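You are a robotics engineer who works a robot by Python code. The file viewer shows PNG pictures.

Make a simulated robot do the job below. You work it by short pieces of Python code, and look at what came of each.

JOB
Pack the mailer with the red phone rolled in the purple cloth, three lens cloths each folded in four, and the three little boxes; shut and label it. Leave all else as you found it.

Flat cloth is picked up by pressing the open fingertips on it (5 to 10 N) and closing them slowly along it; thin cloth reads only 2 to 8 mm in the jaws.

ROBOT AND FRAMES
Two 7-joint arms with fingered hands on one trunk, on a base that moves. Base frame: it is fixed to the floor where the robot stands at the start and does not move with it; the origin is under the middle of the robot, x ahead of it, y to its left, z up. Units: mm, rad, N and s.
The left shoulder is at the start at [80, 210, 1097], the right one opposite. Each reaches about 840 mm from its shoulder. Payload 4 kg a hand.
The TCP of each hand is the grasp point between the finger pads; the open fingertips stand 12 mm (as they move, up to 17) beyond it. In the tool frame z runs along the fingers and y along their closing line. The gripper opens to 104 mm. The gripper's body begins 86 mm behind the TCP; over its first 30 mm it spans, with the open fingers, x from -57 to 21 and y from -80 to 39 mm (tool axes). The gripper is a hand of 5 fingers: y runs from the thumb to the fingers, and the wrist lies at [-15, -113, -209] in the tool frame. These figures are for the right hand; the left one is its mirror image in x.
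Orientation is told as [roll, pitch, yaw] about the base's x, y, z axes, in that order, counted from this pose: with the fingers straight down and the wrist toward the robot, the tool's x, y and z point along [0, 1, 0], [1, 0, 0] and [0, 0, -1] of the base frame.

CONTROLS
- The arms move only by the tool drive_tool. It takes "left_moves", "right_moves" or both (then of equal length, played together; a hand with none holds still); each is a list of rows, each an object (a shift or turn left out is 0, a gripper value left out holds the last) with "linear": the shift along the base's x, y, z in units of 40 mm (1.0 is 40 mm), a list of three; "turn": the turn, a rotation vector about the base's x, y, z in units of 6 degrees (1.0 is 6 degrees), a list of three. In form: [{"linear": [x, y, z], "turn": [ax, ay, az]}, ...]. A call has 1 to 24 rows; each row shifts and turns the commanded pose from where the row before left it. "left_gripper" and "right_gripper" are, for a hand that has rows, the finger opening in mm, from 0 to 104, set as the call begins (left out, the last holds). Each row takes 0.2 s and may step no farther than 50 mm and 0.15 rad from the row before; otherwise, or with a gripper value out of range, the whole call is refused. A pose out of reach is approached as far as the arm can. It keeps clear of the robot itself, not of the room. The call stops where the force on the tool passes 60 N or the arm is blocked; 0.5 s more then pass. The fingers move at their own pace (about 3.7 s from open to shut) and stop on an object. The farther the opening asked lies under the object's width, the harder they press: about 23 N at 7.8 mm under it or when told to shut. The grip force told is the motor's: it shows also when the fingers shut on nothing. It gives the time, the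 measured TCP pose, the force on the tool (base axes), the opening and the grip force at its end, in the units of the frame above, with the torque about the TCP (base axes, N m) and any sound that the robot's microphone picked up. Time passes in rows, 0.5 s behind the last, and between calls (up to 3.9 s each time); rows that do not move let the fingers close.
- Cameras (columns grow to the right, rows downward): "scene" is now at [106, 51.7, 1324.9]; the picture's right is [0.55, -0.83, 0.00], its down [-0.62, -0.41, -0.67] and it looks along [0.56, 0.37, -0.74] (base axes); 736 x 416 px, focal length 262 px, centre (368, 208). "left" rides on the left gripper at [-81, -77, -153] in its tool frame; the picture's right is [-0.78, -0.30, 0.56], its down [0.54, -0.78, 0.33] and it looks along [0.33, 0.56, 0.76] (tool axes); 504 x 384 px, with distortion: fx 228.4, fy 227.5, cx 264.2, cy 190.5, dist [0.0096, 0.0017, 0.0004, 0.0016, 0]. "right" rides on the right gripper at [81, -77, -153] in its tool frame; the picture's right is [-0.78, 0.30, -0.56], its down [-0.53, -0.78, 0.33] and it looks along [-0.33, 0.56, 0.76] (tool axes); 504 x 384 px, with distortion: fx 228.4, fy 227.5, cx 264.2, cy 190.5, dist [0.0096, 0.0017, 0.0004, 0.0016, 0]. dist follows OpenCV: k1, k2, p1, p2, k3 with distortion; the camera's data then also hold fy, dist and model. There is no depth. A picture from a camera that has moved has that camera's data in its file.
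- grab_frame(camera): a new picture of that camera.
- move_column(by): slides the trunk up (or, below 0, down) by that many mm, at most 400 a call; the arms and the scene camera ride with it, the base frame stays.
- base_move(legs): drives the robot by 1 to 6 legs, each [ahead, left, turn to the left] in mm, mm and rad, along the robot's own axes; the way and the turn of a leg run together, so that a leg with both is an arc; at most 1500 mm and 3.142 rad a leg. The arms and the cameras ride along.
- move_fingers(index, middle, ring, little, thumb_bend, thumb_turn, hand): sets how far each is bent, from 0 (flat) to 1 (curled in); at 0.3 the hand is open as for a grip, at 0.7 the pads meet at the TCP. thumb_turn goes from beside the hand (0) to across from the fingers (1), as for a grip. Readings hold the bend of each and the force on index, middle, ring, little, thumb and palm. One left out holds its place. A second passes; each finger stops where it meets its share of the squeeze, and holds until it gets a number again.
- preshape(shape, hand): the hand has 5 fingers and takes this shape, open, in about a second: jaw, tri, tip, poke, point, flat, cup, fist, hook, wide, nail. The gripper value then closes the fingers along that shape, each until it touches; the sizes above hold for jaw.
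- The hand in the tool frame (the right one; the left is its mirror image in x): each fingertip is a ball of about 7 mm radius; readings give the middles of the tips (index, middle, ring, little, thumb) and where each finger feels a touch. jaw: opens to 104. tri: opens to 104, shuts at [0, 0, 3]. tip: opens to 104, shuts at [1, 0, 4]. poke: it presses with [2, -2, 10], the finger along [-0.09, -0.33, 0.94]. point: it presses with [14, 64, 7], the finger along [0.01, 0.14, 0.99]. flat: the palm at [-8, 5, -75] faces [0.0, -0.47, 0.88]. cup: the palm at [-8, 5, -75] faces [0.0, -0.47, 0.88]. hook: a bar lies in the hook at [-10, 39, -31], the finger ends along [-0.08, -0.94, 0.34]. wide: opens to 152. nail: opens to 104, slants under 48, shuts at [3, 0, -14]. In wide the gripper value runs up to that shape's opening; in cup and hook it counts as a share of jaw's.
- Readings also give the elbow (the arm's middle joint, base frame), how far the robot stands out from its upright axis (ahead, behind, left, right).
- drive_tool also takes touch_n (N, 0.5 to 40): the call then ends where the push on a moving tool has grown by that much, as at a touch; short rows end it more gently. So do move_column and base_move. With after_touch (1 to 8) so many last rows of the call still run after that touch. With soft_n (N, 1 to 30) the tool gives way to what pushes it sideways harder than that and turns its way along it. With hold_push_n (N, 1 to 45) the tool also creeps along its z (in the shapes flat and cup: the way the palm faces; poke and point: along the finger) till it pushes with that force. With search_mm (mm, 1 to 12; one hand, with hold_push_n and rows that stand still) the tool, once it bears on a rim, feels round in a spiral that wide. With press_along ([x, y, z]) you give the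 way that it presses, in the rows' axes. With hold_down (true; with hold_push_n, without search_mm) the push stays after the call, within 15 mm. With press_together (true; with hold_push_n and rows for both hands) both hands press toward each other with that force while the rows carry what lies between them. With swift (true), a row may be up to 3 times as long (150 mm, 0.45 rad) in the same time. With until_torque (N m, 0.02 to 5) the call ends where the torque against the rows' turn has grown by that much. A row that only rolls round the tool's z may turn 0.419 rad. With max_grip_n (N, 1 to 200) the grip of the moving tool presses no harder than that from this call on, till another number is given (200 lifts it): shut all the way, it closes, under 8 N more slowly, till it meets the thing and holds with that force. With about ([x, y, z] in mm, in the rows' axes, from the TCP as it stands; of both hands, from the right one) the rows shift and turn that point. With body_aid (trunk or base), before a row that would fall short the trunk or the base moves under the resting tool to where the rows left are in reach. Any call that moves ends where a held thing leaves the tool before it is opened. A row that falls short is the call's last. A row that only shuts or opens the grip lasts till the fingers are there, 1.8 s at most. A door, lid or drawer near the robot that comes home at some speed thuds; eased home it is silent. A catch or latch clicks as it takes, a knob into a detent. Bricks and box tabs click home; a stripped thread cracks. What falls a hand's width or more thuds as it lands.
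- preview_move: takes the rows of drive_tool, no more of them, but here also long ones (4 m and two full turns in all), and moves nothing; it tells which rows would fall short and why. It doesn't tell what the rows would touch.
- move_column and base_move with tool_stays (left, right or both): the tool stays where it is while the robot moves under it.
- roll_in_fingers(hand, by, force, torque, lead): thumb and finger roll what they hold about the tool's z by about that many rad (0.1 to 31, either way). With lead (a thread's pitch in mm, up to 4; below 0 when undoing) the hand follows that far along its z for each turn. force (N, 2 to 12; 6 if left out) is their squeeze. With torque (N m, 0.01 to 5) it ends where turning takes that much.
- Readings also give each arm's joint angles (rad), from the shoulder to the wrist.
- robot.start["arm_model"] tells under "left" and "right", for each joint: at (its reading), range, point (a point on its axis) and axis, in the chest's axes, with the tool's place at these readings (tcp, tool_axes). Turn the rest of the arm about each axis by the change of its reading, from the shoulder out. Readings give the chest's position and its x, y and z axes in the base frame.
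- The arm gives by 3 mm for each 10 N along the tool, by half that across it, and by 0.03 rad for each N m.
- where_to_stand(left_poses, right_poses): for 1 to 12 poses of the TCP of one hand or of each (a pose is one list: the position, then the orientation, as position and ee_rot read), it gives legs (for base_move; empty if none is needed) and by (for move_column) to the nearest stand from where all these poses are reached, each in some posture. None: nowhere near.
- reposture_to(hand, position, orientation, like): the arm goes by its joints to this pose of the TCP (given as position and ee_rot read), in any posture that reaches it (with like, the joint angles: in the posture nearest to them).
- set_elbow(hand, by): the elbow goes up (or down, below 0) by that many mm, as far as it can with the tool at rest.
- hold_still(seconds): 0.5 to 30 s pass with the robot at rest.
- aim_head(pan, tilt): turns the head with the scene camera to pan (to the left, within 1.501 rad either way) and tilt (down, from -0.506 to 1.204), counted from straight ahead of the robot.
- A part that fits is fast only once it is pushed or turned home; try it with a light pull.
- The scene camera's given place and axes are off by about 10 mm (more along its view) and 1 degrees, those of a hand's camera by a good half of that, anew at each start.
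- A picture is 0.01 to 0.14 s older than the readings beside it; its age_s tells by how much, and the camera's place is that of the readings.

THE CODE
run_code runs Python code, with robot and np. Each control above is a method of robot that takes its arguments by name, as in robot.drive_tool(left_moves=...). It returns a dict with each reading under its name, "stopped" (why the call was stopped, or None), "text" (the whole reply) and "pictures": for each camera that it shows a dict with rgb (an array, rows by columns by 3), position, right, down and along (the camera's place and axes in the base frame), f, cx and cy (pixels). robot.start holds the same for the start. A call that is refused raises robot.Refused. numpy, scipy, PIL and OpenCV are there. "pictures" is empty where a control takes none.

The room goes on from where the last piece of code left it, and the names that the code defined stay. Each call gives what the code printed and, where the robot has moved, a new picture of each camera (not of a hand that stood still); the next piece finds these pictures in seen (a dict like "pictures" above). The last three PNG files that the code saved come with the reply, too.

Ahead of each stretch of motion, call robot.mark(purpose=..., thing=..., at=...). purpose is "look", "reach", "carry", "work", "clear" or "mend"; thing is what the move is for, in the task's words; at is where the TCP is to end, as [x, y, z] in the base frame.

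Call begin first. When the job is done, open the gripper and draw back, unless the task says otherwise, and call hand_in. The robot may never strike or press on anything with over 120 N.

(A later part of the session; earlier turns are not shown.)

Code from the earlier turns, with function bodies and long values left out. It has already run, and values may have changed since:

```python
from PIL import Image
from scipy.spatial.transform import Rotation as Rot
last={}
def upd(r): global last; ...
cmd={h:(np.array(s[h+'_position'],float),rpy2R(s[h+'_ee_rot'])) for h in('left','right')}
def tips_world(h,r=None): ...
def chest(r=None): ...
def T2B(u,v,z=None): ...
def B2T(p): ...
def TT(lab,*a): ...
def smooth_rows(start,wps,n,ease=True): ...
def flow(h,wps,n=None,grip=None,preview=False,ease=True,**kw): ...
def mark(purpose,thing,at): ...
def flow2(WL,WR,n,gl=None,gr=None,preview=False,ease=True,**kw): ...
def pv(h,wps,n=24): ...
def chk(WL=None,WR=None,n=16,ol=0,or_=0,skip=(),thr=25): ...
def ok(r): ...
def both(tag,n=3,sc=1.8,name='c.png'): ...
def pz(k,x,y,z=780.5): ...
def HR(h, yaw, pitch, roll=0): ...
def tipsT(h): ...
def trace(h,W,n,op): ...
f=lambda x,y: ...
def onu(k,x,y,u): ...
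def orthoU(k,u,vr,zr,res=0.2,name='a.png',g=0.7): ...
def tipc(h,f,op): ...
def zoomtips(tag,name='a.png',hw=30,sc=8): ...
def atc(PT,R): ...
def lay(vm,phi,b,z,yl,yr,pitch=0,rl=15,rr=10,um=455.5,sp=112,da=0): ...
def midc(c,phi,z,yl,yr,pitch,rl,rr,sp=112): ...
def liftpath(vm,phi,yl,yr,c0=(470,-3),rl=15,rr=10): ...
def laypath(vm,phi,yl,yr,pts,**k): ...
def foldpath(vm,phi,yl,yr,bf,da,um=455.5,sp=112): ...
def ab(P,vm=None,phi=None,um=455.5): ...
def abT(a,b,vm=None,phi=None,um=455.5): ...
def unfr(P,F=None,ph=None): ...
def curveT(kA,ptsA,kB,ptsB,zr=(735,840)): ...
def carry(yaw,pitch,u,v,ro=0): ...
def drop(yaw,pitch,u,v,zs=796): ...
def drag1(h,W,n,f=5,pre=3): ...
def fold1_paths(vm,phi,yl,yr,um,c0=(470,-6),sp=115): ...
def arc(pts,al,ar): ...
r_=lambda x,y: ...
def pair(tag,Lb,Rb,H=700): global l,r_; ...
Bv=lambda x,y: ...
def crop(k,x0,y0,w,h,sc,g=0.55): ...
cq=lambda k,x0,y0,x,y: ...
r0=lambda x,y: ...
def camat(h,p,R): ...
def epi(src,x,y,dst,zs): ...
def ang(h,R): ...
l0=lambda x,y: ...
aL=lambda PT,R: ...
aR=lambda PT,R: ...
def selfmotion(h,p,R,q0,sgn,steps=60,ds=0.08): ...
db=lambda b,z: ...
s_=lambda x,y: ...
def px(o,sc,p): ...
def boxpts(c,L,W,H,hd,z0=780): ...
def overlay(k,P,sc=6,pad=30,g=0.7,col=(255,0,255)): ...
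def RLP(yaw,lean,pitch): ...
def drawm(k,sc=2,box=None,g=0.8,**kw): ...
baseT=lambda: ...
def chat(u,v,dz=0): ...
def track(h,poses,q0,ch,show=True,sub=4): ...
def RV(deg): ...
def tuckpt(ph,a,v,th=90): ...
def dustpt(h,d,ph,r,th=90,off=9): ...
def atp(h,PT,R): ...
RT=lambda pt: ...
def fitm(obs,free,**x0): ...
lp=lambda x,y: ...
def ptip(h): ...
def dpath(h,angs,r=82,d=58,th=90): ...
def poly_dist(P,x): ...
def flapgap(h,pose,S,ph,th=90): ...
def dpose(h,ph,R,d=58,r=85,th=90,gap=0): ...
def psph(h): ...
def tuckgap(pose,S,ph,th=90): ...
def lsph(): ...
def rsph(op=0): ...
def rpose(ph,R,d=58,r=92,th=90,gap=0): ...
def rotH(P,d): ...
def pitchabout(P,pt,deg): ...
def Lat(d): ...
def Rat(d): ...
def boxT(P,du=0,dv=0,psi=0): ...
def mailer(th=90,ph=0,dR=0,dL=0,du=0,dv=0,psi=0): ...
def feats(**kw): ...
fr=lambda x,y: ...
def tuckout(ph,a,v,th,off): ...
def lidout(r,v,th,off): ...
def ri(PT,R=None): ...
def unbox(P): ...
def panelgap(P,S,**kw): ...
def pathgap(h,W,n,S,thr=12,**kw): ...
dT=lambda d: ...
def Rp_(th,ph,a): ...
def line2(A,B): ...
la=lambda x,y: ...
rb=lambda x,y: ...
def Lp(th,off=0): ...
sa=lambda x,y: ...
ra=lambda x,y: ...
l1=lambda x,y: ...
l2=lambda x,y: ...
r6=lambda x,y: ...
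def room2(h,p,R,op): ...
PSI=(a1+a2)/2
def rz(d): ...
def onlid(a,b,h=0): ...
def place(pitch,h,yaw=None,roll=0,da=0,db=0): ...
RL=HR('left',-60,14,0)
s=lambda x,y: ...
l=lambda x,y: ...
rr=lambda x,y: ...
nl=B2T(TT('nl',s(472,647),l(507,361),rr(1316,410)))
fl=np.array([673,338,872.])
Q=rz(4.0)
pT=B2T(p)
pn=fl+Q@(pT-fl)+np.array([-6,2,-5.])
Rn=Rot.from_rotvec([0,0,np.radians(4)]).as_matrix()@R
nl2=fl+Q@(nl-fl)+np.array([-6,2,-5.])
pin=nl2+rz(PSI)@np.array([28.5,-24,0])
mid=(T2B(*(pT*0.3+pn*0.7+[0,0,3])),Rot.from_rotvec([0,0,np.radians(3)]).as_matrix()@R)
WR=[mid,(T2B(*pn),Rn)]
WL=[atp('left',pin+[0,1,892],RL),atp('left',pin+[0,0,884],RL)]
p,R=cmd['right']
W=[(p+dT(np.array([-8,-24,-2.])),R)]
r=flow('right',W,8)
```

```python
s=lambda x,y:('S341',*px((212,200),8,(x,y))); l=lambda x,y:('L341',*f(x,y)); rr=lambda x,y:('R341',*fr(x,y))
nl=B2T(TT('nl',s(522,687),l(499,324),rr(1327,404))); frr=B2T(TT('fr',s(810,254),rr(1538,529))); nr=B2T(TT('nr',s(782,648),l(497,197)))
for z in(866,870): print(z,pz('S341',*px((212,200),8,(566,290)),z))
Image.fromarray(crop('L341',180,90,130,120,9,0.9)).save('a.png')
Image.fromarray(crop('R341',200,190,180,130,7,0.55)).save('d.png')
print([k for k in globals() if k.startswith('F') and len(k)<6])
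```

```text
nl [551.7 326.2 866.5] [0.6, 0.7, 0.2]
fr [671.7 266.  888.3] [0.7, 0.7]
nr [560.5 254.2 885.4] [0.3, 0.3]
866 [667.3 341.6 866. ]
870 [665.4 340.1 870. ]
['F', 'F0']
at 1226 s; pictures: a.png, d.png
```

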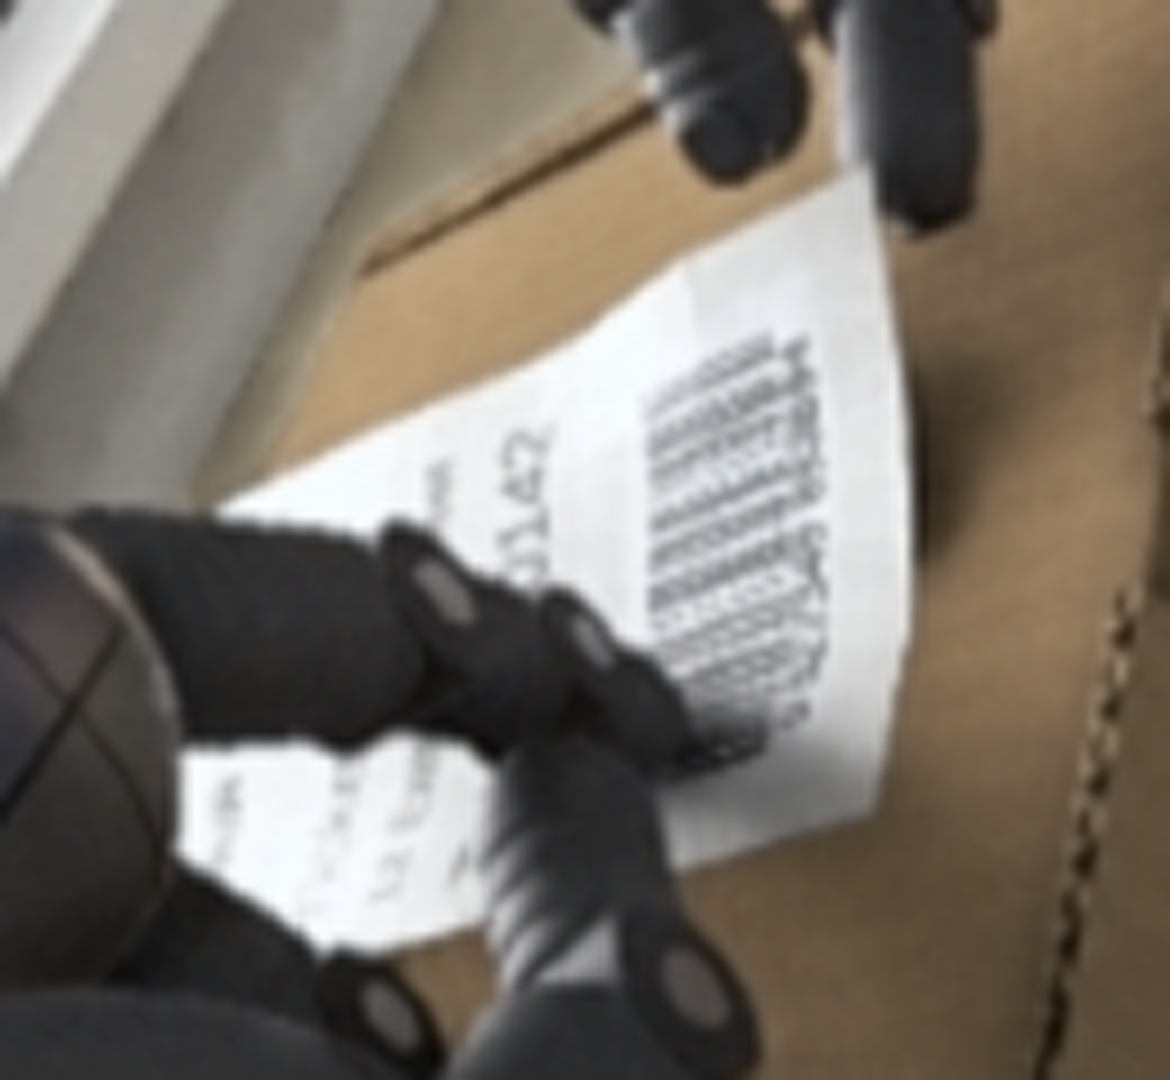

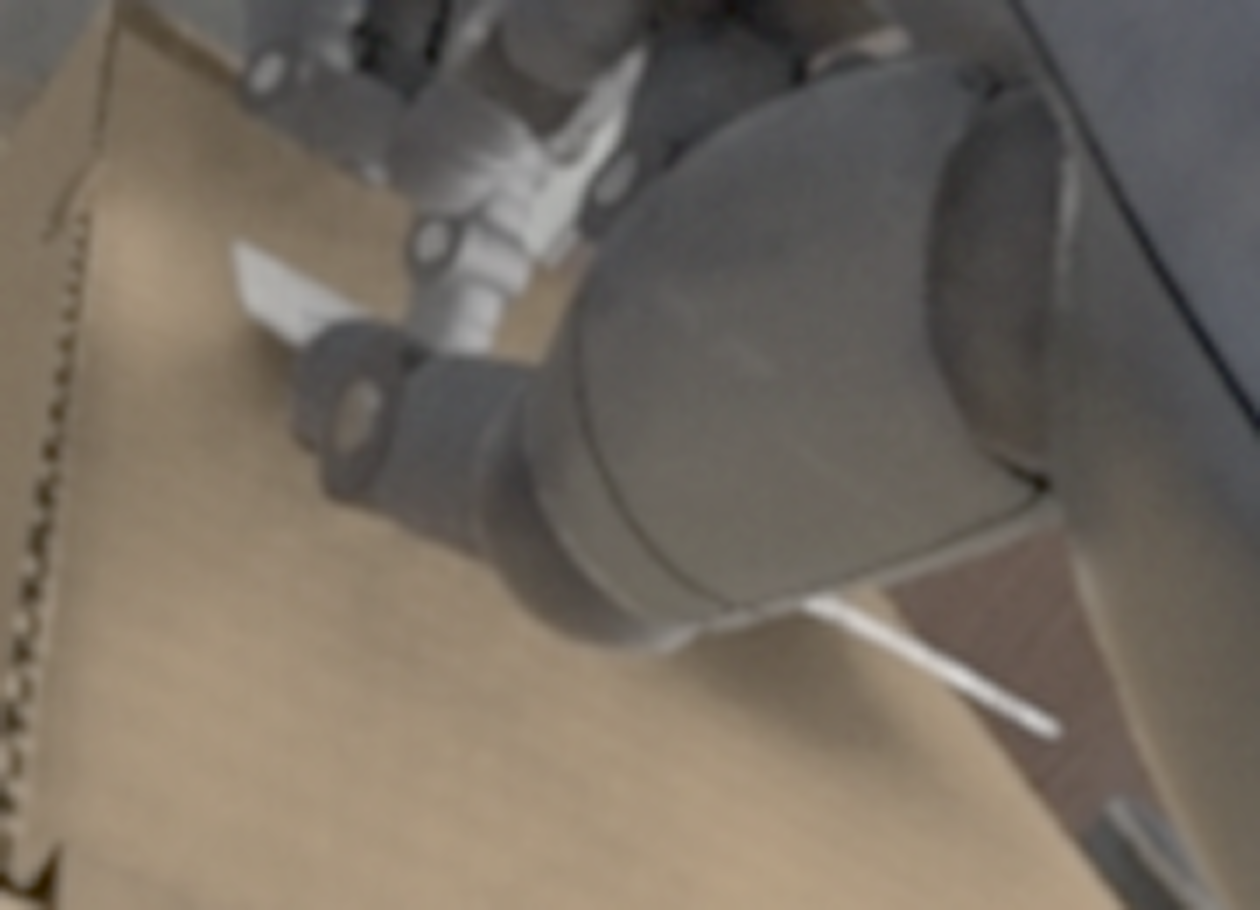

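```python
RW=HR('right',97,18,0)
W=[atc((556,240,901),HR('right',97,49,0)),atc((580,212,925),HR('right',97,38,0)),(T2B(640,200,925),RW)]
PQ=smooth_rows(cmd['right'],W,10)[2]
print([room2('right',*x,16)['mailer'] for x in PQ])
FT=np.array([-10,106,-19.])
wp=[(T2B(*q)-RW@FT,RW) for q in((640,330,875),(650,260,875),(585,255,872))]
track('right',[cmd['right']]+W+wp,last['right_joint angles'],chest())
print(pv('right',W+wp))
print('tips after preshape',B2T(W[-1][0]+RW@FT))
```

```text
[(3, 8), (7, 8), (17, 8), (29, 8), (36, 8), (37, 8), (38, 8), (38, 8), (38, 8), (38, 8), (38, 8)]
    0 0.85 6 [-0.9 -0.1  0.4  1.7 -1.6  1.2  1.6] [ 343. -129.  925.] [600.  25. 944.]
    0 0.8 6 [-0.9 -0.1  0.4  1.7 -1.6  1.2  1.6] [ 336. -134.  926.] [600.   8. 955.]
    0 0.58 6 [-0.8 -0.   0.5  1.9 -1.9  1.4  1.9] [ 357. -104.  921.] [ 622.   -5. 1023.]
    0 0.3 6 [-0.6  0.3  0.3  1.8 -2.3  1.7  2.1] [433. -45. 929.] [ 676.   31. 1089.]
    0 0.6 5 [-0.6  0.2  0.1  1.5 -2.3  1.4  1.9] [415. -67. 924.] [678.  65. 988.]
    0 0.46 6 [-0.3  0.2  0.1  1.6 -2.2  1.5  1.8] [405. -82. 921.] [688.  -5. 988.]
    0 0.52 6 [-0.3 -0.1  0.   1.8 -2.2  1.5  1.8] [ 344. -105.  922.] [623. -10. 985.]
every row is in reach
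tips after preshape [638.4 295.5 975.8]
at 1226 s; pictures: scene
```

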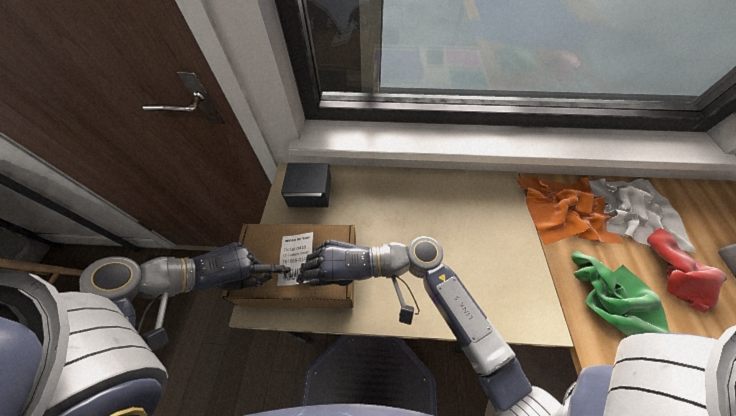

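```python
W=[atc((556,240,900),HR('right',97,49,0)),atc((580,215,912),HR('right',97,38,0)),(T2B(640,205,906),RW)]
mark('reach','label',wp[0][0])
ok(flow('right',W,10))
r=upd(robot.preshape(shape='flat',hand='right')); print(r['stopped'],r['right_fingertips'],r['right_bend'])
both(342)
Image.fromarray(crop('S342',212,190,180,130,7,0.7)).save('b.png')
print(last['right_fingertips'],last['left_finger forces'])
```

```text
t 1228.5 stopped: None
right pos [613.7, 274.8, 905.3] rot [-0.002, -0.319, 1.805] F [-1.4, -2.0, -0.1] T [0.04, 0.0, -0.09] open 16.3 grip 0.0 ff [0.0, 0.1, 0.1, 0.1, 0.1, 0.0] elb [419.0, 13.0, 929.0]
  > right joints allow a turn about the tool's z of: [0.698, -6.283]
   T: [640.1 205.8 905.3] q [-0.852, 0.288, 0.534, 1.745, -2.342, 1.691, 1.995]
None [[9.5, 93.5, -20.3], [-10.5, 100.0, -12.4], [-35.2, 93.1, -19.1], [-55.7, 65.2, -27.1], [45.6, 52.7, -44.4]] [0.03, 0.05, 0.05, 0.16, 0.33, 0.17]
[[9.5, 93.5, -20.3], [-10.5, 100.0, -12.4], [-35.2, 93.1, -19.1], [-55.7, 65.2, -27.1], [45.6, 52.7, -44.4]] [7.5, 0.1, 0.0, 0.0, 0.1, 0.1]
at 1229 s; pictures: scene, right, left, c.png, b.png
```

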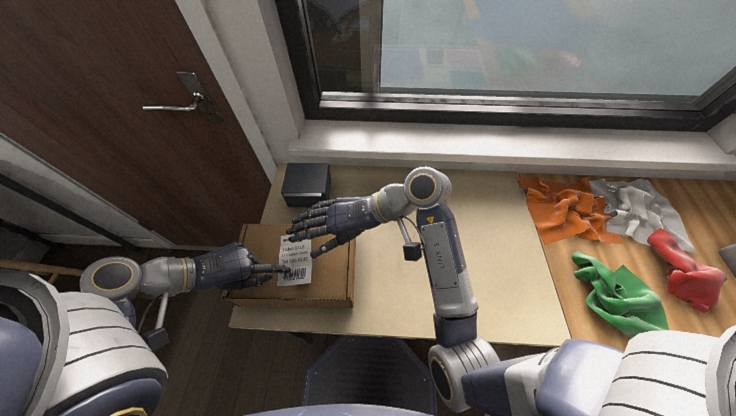

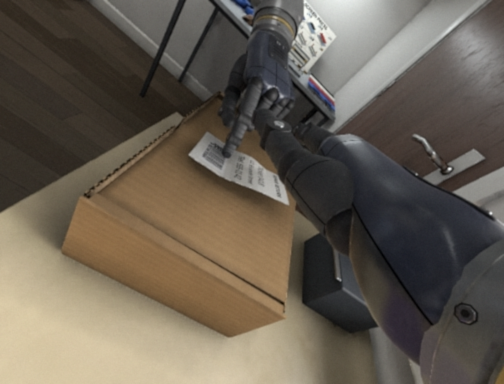

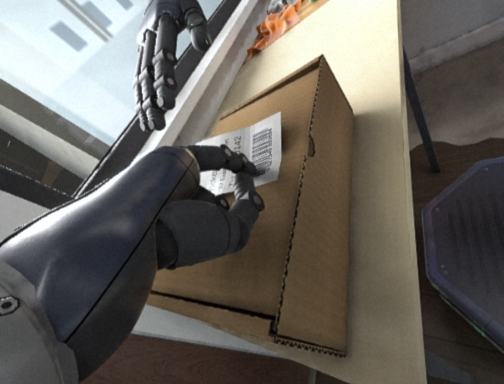

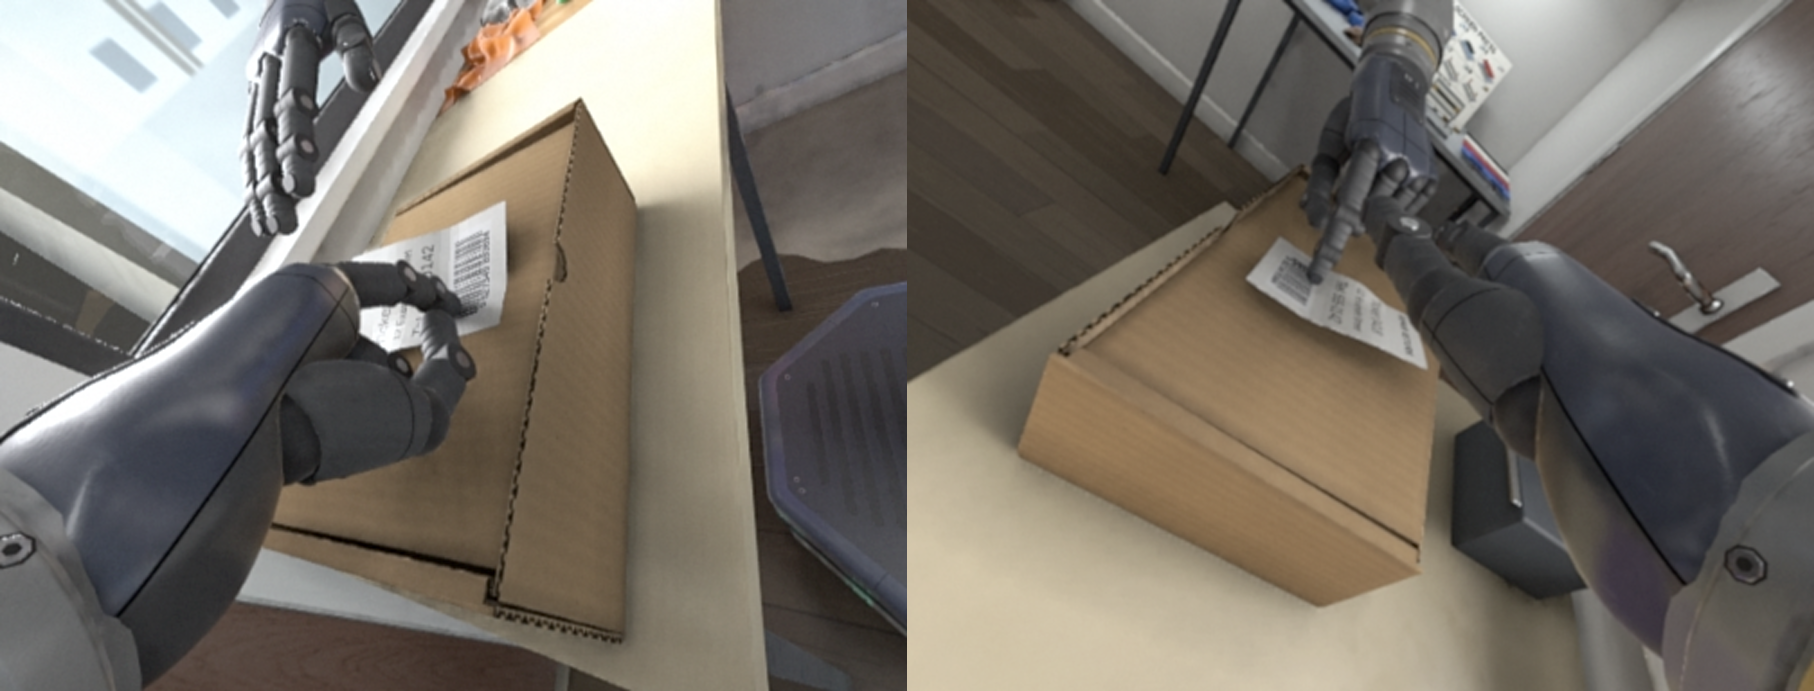

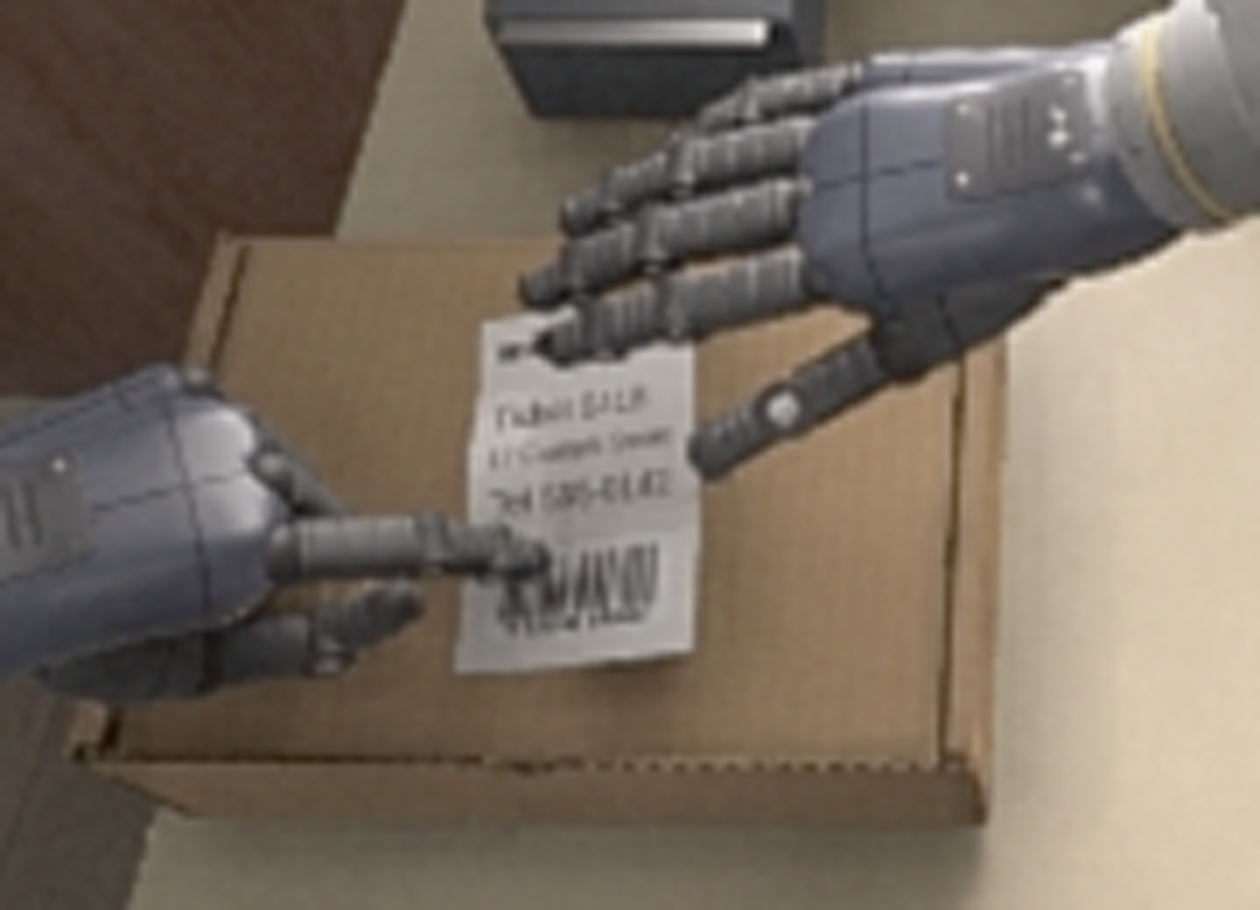

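```python
LO=np.array([613.7,295.9,0.]); LH=7.3
def onlab(a,b,z): q=LO+rz(LH)@np.array([a,b,0.]); q[2]=z; return q
FT=np.array([-10.5,104,-17.])
RW=HR('right',97,22,-3)
def atf(q,R=None): R=RW if R is None else R; return (T2B(*q)-R@FT,R)
WR=[atf(onlab(25,30,915)),atf(onlab(25,38,888))]
WL=[(cmd['left'][0]+[0,0,1.],cmd['left'][1]),(cmd['left'][0]+[0,0,2.],cmd['left'][1])]
if flow2(WL,WR,6,preview=True):
    r=flow2(WL,WR,6)
    print(r['right_fingertips'],r['right_bend']); print([B2T(x).tolist() for x in tips_world('right')])
    both(343)
    Image.fromarray(crop('S343',212,190,180,130,7,0.7)).save('b.png')
```

```text
max step 19 mm 0.028 rad: every row is in reach
t 1231.2 stopped: None
left pos [522.3, 430.6, 855.9] rot [0.0, -0.26, -0.941] F [0.1, -2.3, 6.0] T [-0.3, -0.3, 0.01] open 0.0 grip 0.1 ff [5.9, 0.0, 0.1, 0.0, 0.1, 0.0] elb [173.0, 437.0, 982.0]
right pos [606.4, 315.5, 831.9] rot [-0.058, -0.386, 1.826] F [-1.0, -1.3, 1.4] T [-0.25, -0.03, -0.02] open 96.0 grip 0.1 ff [0.0, 0.1, 0.1, 0.0, 0.0, 0.0] elb [400.0, -10.0, 923.0]
  > left joints allow a turn about the tool's z of: [2.618, -1.222]
  > right joints allow a turn about the tool's z of: [0.698, -4.712]
   left T: [566.4 370.7 855.9] q [-0.59, -0.623, 1.133, 1.984, 1.456, -1.536, -1.415]
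   right T: [637.4 247.1 831.9] q [-0.922, 0.19, 0.494, 1.541, -2.253, 1.361, 1.801]
[[11.8, 95.7, -24.3], [-9.6, 105.8, -18.9], [-32.8, 97.2, -24.0], [-55.3, 76.4, -36.0], [41.0, 57.1, -46.6]] [0.0, 0.0, 0.0, 0.0, 0.32, 0.0]
[[612.7616060417294, 324.0856994805523, 889.7702078301492], [632.6299326253034, 338.0276430253057, 889.7276759202288], [656.7583986410143, 331.056136786691, 892.4526031657958], [681.8086629789373, 310.1912933258195, 896.9283784007154], [588.935295516901, 276.63330062254215, 894.2942292044104]]
at 1231 s; pictures: scene, right, left, c.png, b.png
```

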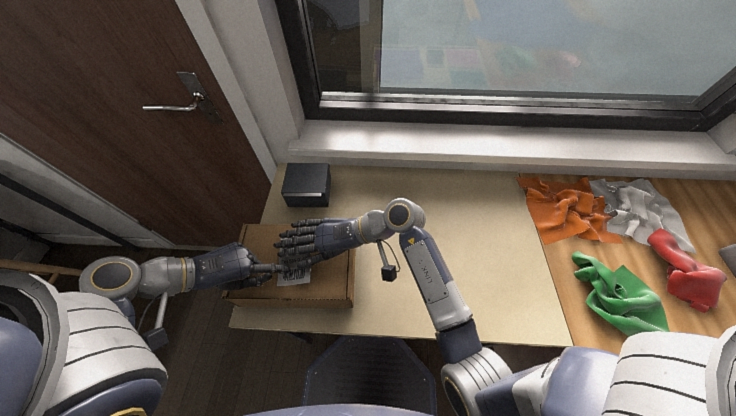

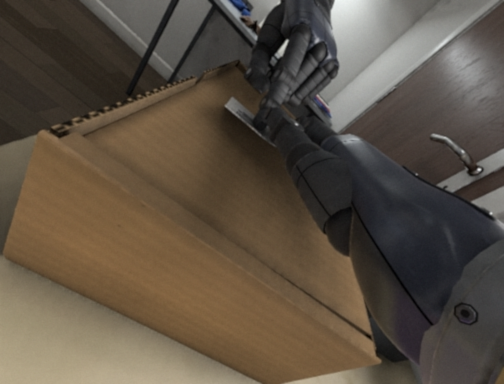

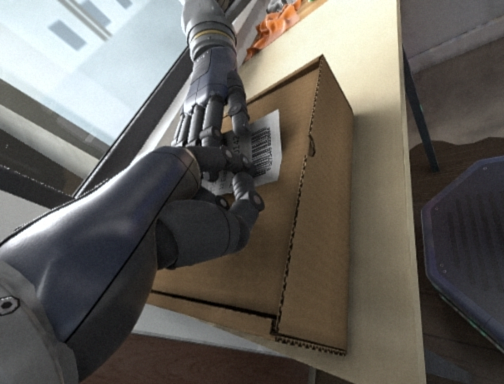

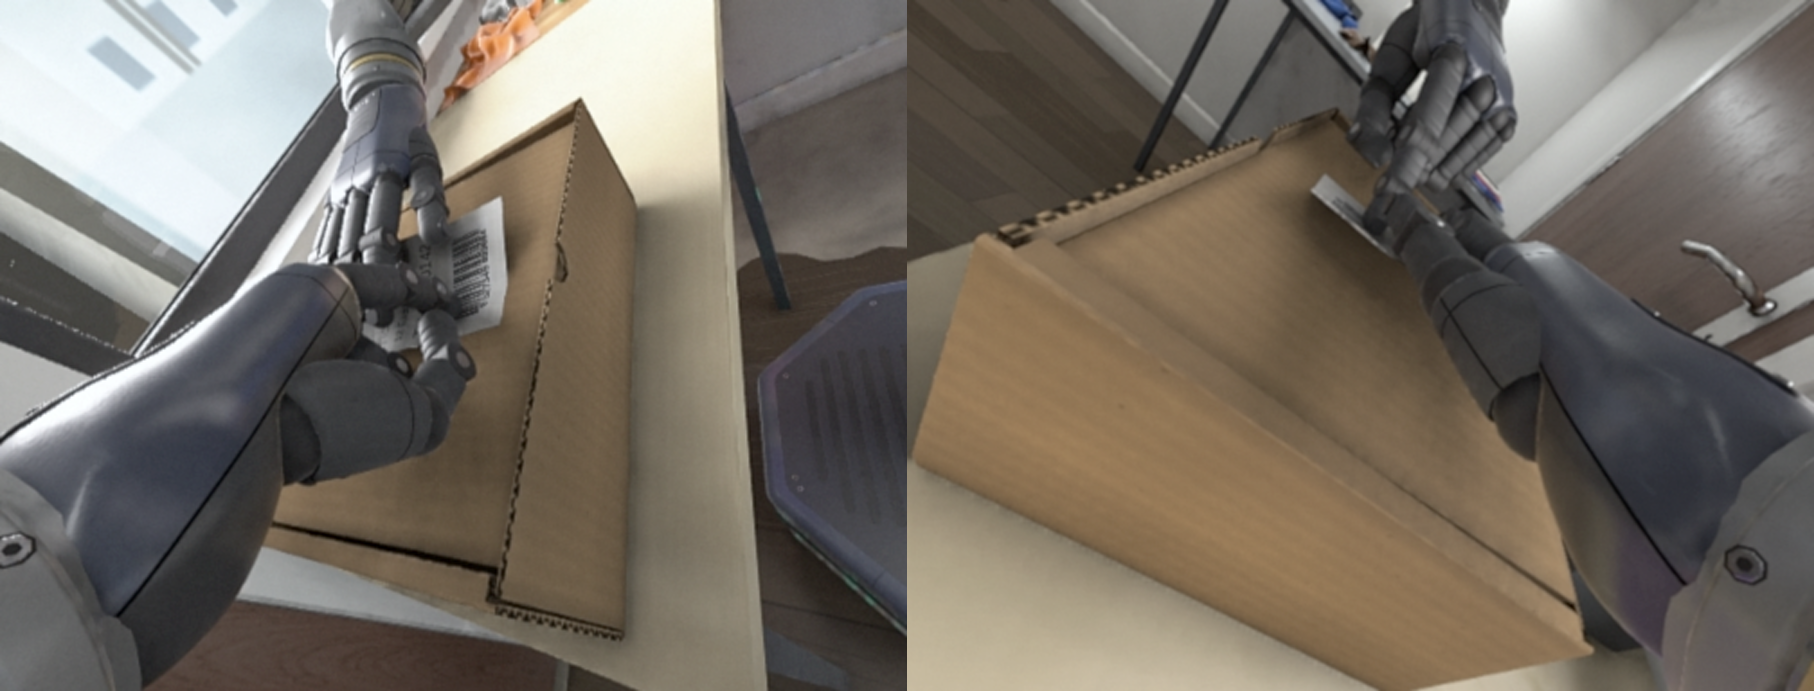

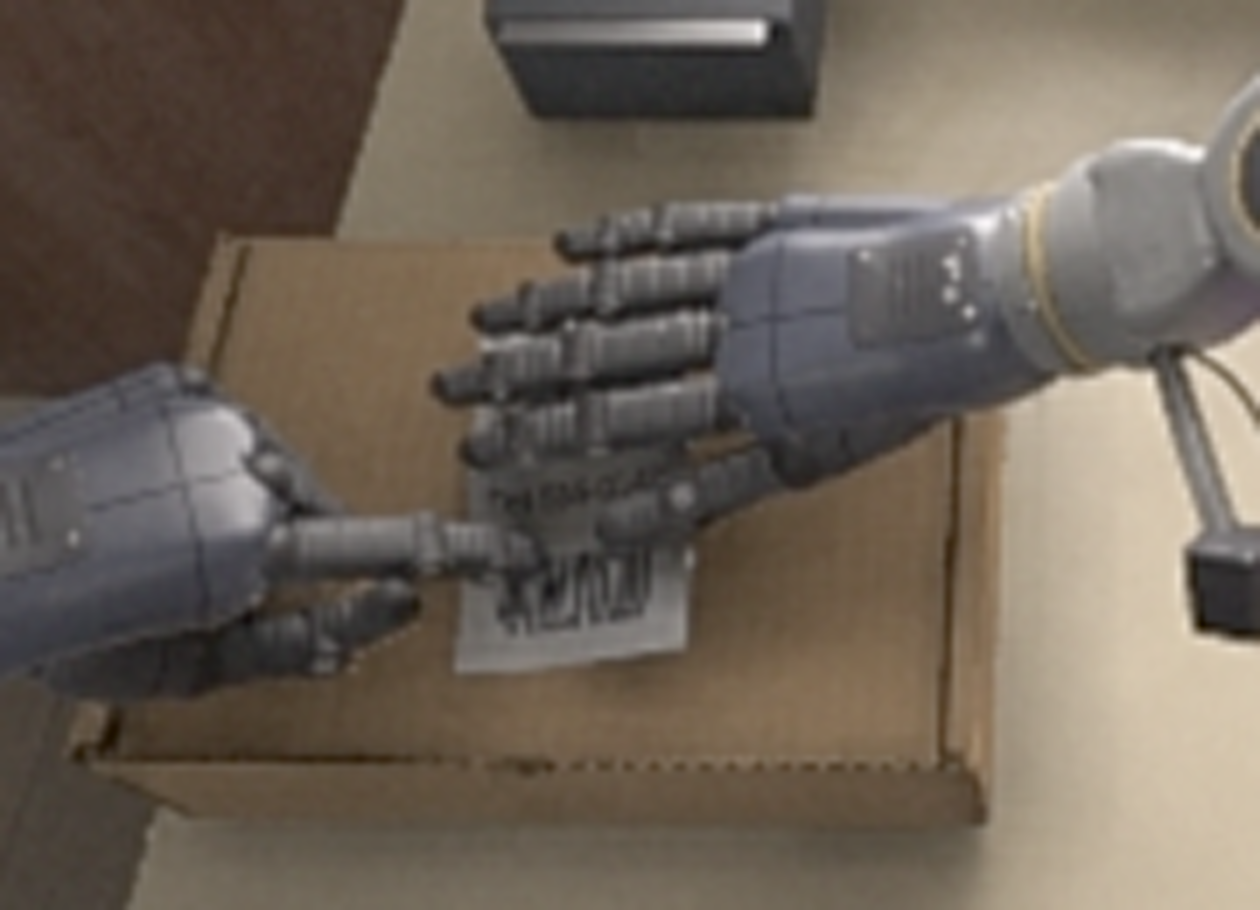

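```python
FT=np.array([-9.6,105.8,-18.9]); RW=HR('right',97,20,-3)
mark('work','label',atf(onlab(27,-46,870))[0])
r=flow('right',[atf(onlab(27,37,878)),atf(onlab(27,37,869))],5)
print([B2T(x).round(1).tolist() for x in tips_world('right')],r['right_touch'],r['left_finger forces'])
both(344)
Image.fromarray(crop('S344',212,190,180,130,7,0.7)).save('b.png')
```

```text
t 1232.6 stopped: None
right pos [610.4, 313.2, 815.8] rot [-0.056, -0.363, 1.824] F [-0.5, -2.9, 3.3] T [0.29, 0.14, -0.04] open 0.0 grip 0.1 ff [1.2, 0.9, 1.1, 0.1, 0.1, 0.1] elb [400.0, -6.0, 923.0]
  > right joints allow a turn about the tool's z of: [0.873, -4.712]
   T: [641.1 244.3 815.8] q [-0.963, 0.201, 0.555, 1.496, -2.279, 1.358, 1.763]
[[615.9, 324.5, 874.0], [636.1, 337.9, 875.2], [660.2, 330.9, 875.6], [685.5, 308.9, 879.4], [592.6, 275.4, 877.4]] [[12.2, 96.1, -21.5], [-10.3, 104.3, -16.9], [-33.4, 95.5, -19.9], None, None] [5.7, 0.0, 0.1, 0.0, 0.0, 0.0]
at 1233 s; pictures: scene, right, c.png, b.png
```

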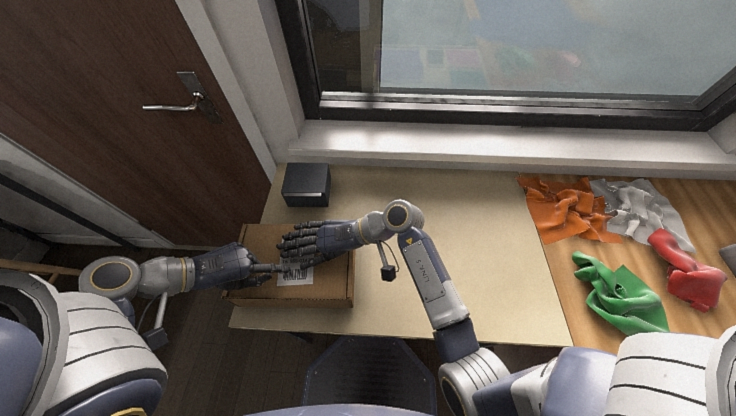

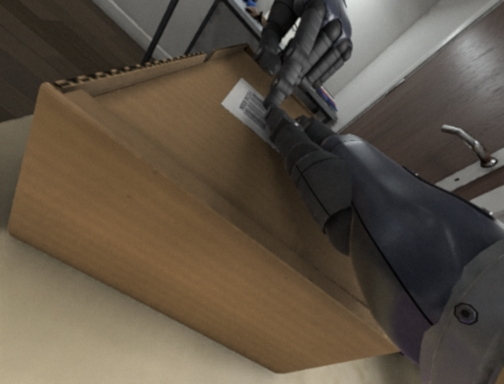

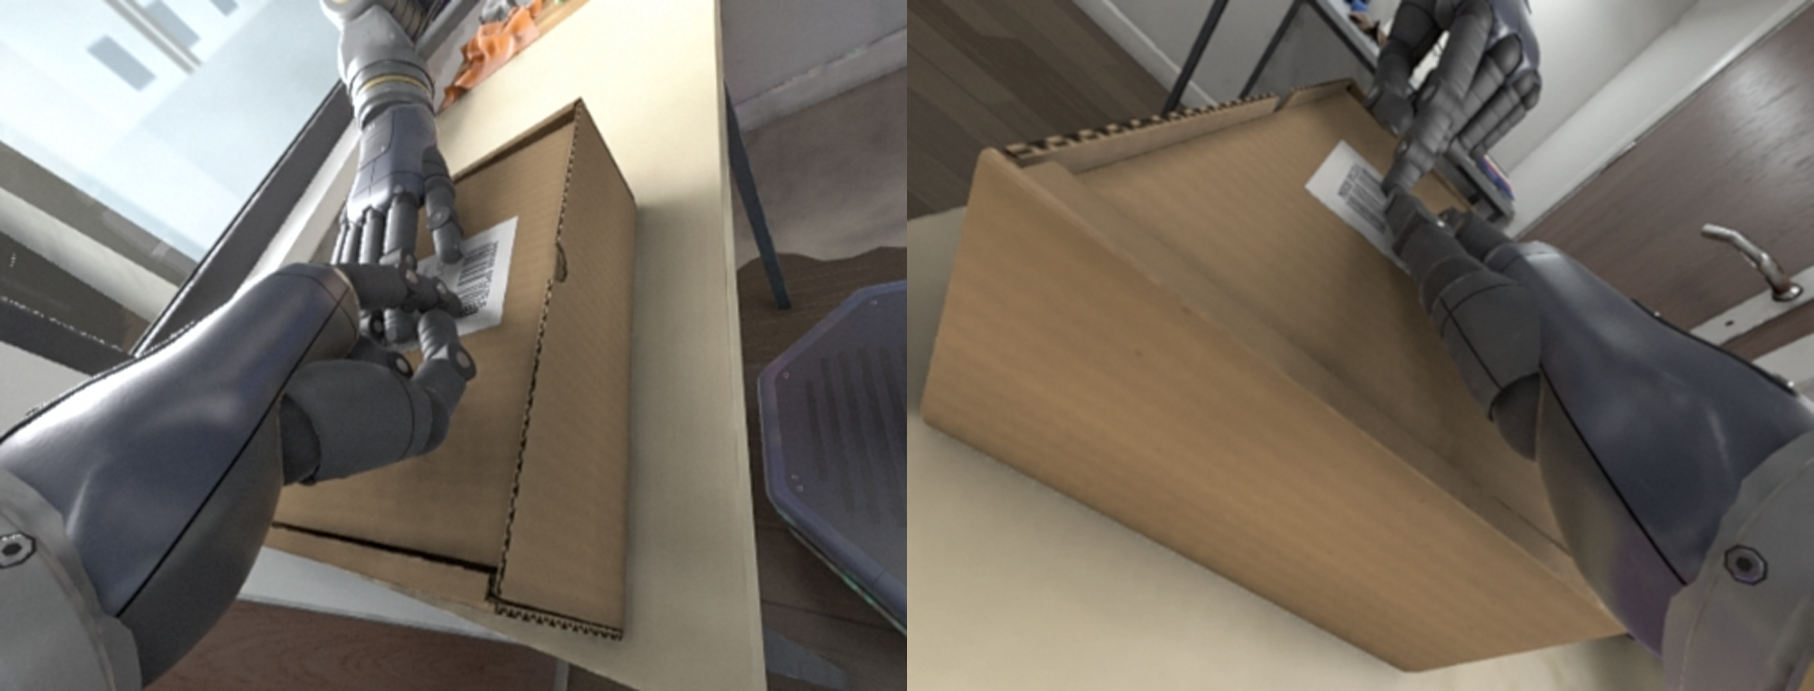

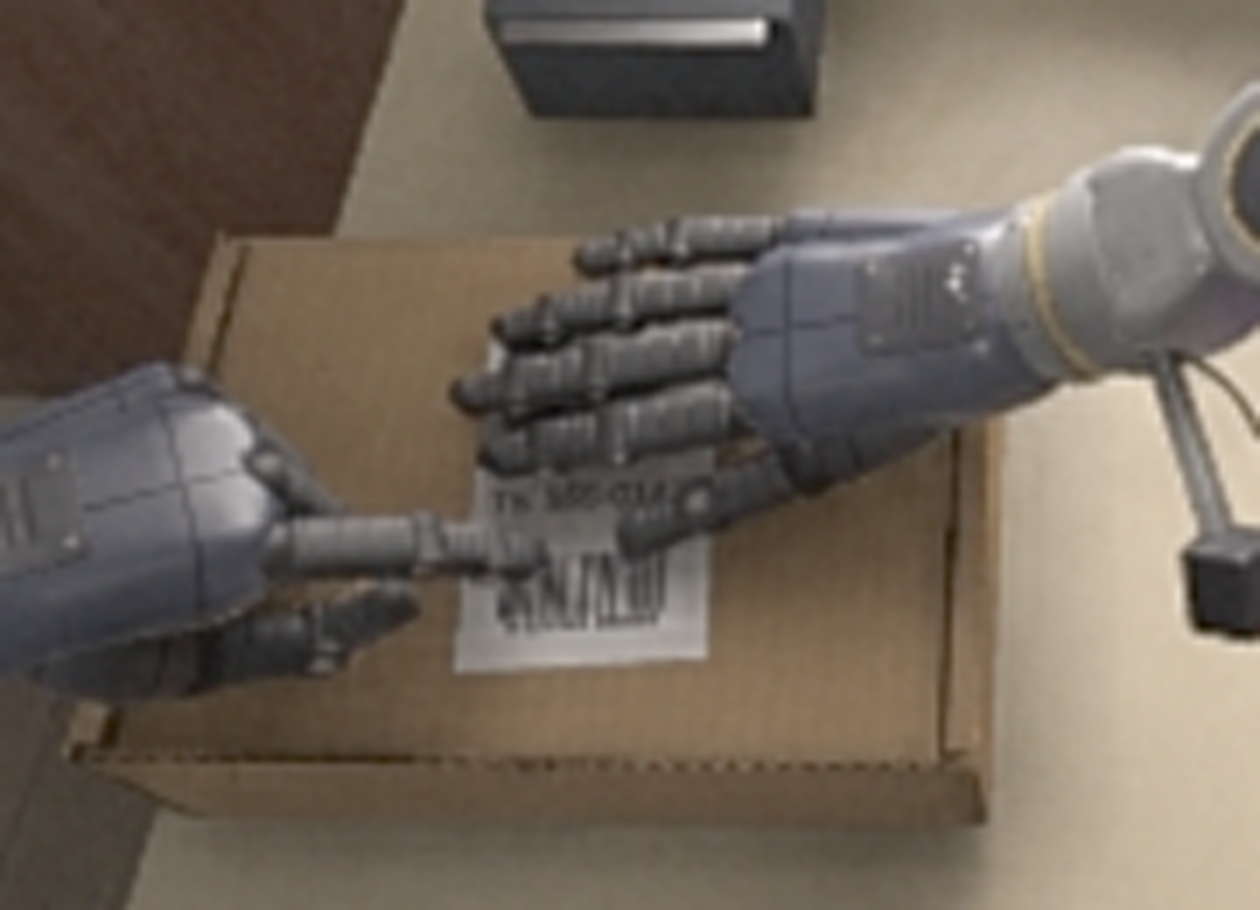

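```python
RW=HR('right',97,15,-3)
W=[atf(onlab(28,35,862)),atf(onlab(28,0,862)),atf(onlab(28,-34,862))]
r=flow('right',W,12)
print([B2T(x).round(1).tolist() for x in tips_world('right')],r['right_touch'],r['left_finger forces'],r['left_contact_force'])
both(345)
Image.fromarray(crop('S345',212,190,180,130,7,0.7)).save('b.png')
```

```text
t 1235.5 stopped: None
right pos [627.8, 243.4, 821.6] rot [-0.063, -0.295, 1.824] F [-2.5, 4.6, 13.7] T [0.32, 0.1, 0.07] open 96.0 grip 0.0 ff [4.8, 5.0, 0.9, 0.0, 0.0, 0.1] elb [396.0, -19.0, 921.0]
  > right joints allow a turn about the tool's z of: [0.873, -4.712]
   T: [650.7 173.  821.6] q [-0.836, 0.152, 0.59, 1.607, -2.299, 1.541, 1.719]
[[626.7, 255.5, 871.9], [646.8, 269.6, 874.6], [669.1, 263.4, 875.8], [694.3, 241.6, 881.5], [601.3, 208.2, 880.2]] [[12.2, 94.7, -20.6], [-9.9, 106.3, -17.3], [-33.1, 97.0, -19.0], None, None] [5.3, 0.1, 0.0, 0.0, 0.0, 0.0] [0.6, -2.3, 5.2]
at 1235 s; pictures: scene, right, c.png, b.png
```

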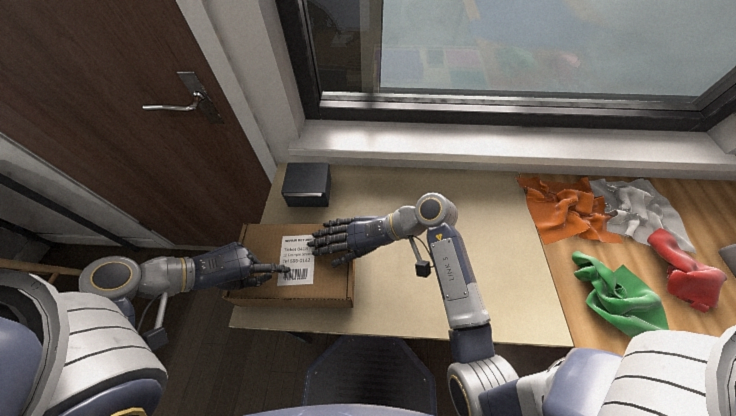

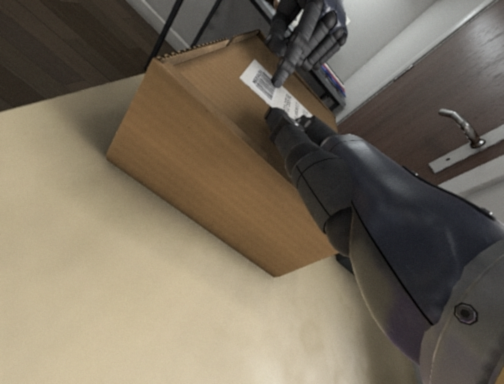

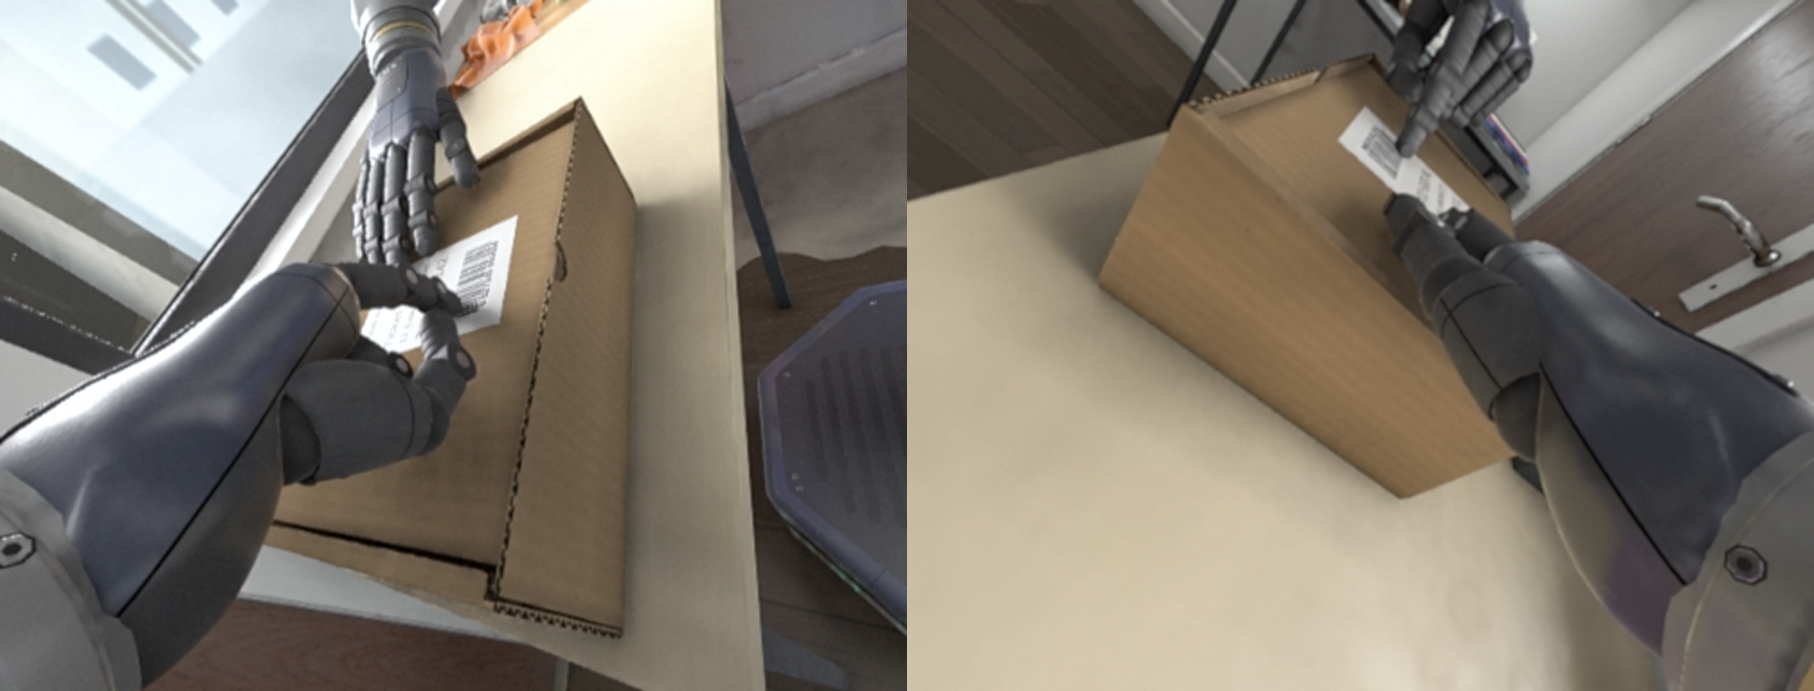

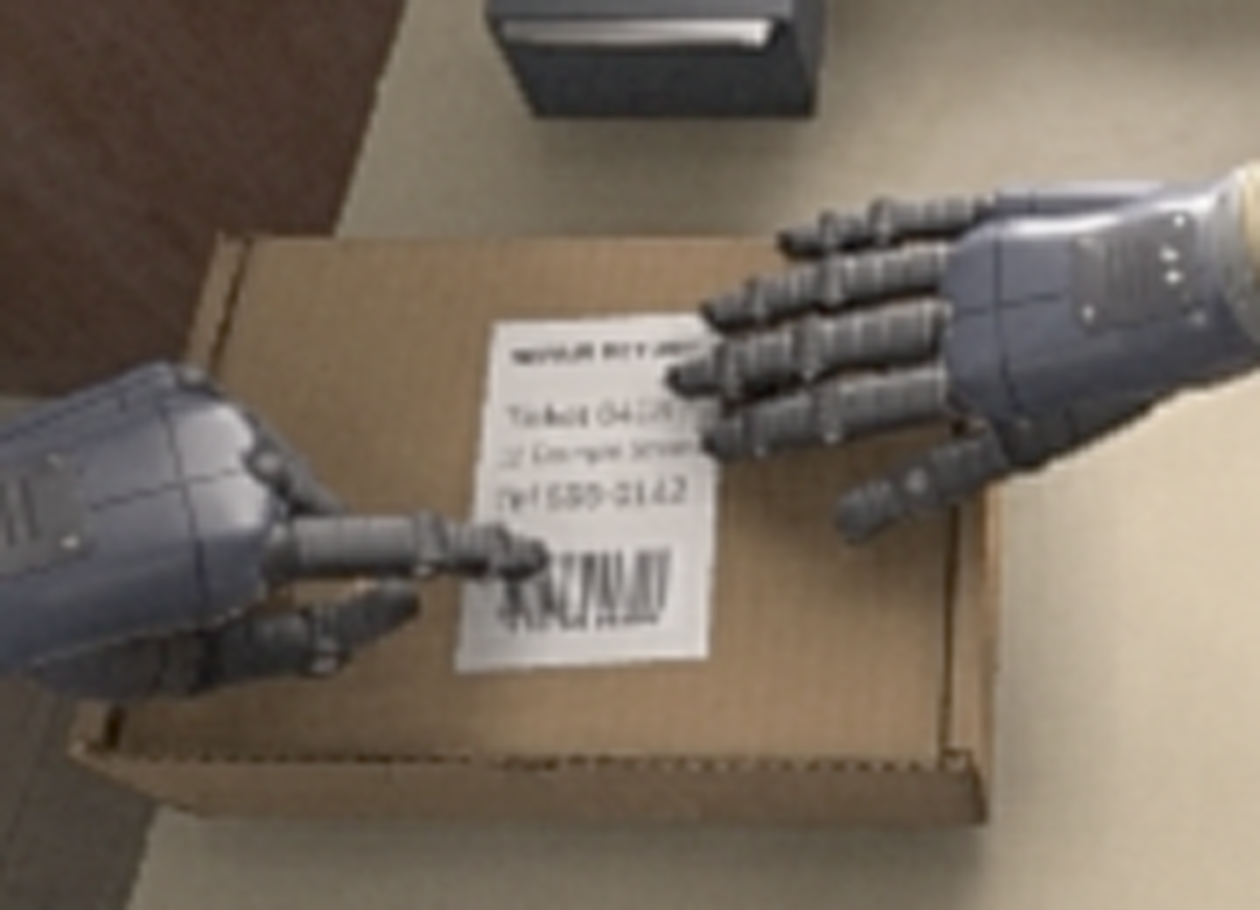

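```python
RN=HR('right',97,10,-1.5)
WR=[atf(onlab(22,-32,886),HR('right',97,14,-3)),atf(onlab(-22,22,892),RN),atf(onlab(-29,39,878),RN)]
WL=[atp('left',(583,318,905),RL),atp('left',(550,400,965),HR('left',-60,18,0)),atp('left',(500,480,1000),HR('left',-58,22,0))]
W2=[atf(onlab(-29,38,862),RN),atf(onlab(-29,0,862),RN),atf(onlab(-29,-34,862),RN)]
print(pv('right',WR+W2))
if flow2(WL,WR,10,preview=True):
    ok(flow2(WL,WR,10))
    r=flow('right',W2,14)
    print([B2T(x).round(1).tolist() for x in tips_world('right')],r['right_touch'])
    both(346)
    Image.fromarray(crop('S346',212,190,180,130,7,0.7)).save('b.png')
```

```text
every row is in reach
max step 31 mm 0.022 rad: every row is in reach
t 1238.4 stopped: None
left pos [419.3, 587.0, 977.2] rot [0.0, -0.384, -0.906] F [-0.4, -1.5, 1.8] T [0.28, -0.13, -0.03] open 96.0 grip 0.0 ff [0.0, 0.0, 0.0, 0.1, 0.1, 0.1] elb [140.0, 510.0, 1049.0]
right pos [555.5, 293.5, 839.9] rot [-0.03, -0.178, 1.812] F [0.3, -0.6, 0.9] T [-0.19, 0.09, 0.15] open 96.0 grip 0.1 ff [0.1, 0.1, 0.1, 0.0, 0.0, 0.1] elb [386.0, -34.0, 921.0]
  > left joints allow a turn about the tool's z of: [0.349, -2.967]
  > right joints allow a turn about the tool's z of: [0.524, -5.061]
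   left T: [481.2 537.4 977.2] q [-0.796, -0.977, 1.813, 1.63, 2.049, -1.948, -1.52]
   right T: [584.4 230.8 839.9] q [-1.03, 0.103, 0.414, 1.77, -2.478, 1.426, 2.093]
t 1241.5 stopped: None
right pos [571.3, 226.0, 829.3] rot [-0.033, -0.206, 1.815] F [-3.4, 3.8, 9.6] T [0.43, -0.05, 0.0] open 96.0 grip 0.1 ff [1.1, 7.0, 0.2, 0.0, 0.1, 0.1] elb [367.0, -65.0, 921.0]
  > right joints allow a turn about the tool's z of: [0.698, -0.698]
   T: [592.6 161.9 829.3] q [-0.902, -0.024, 0.501, 1.827, -2.325, 1.504, 1.906]
[[568.6, 247.2, 871.8], [588.0, 262.5, 871.5], [613.4, 256.3, 875.2], [637.3, 235.6, 881.9], [544.3, 202.5, 885.2]] [[11.1, 94.8, -17.9], [-9.5, 106.2, -16.1], None, None, None]
at 1242 s; pictures: scene, right, left, c.png, b.png
```

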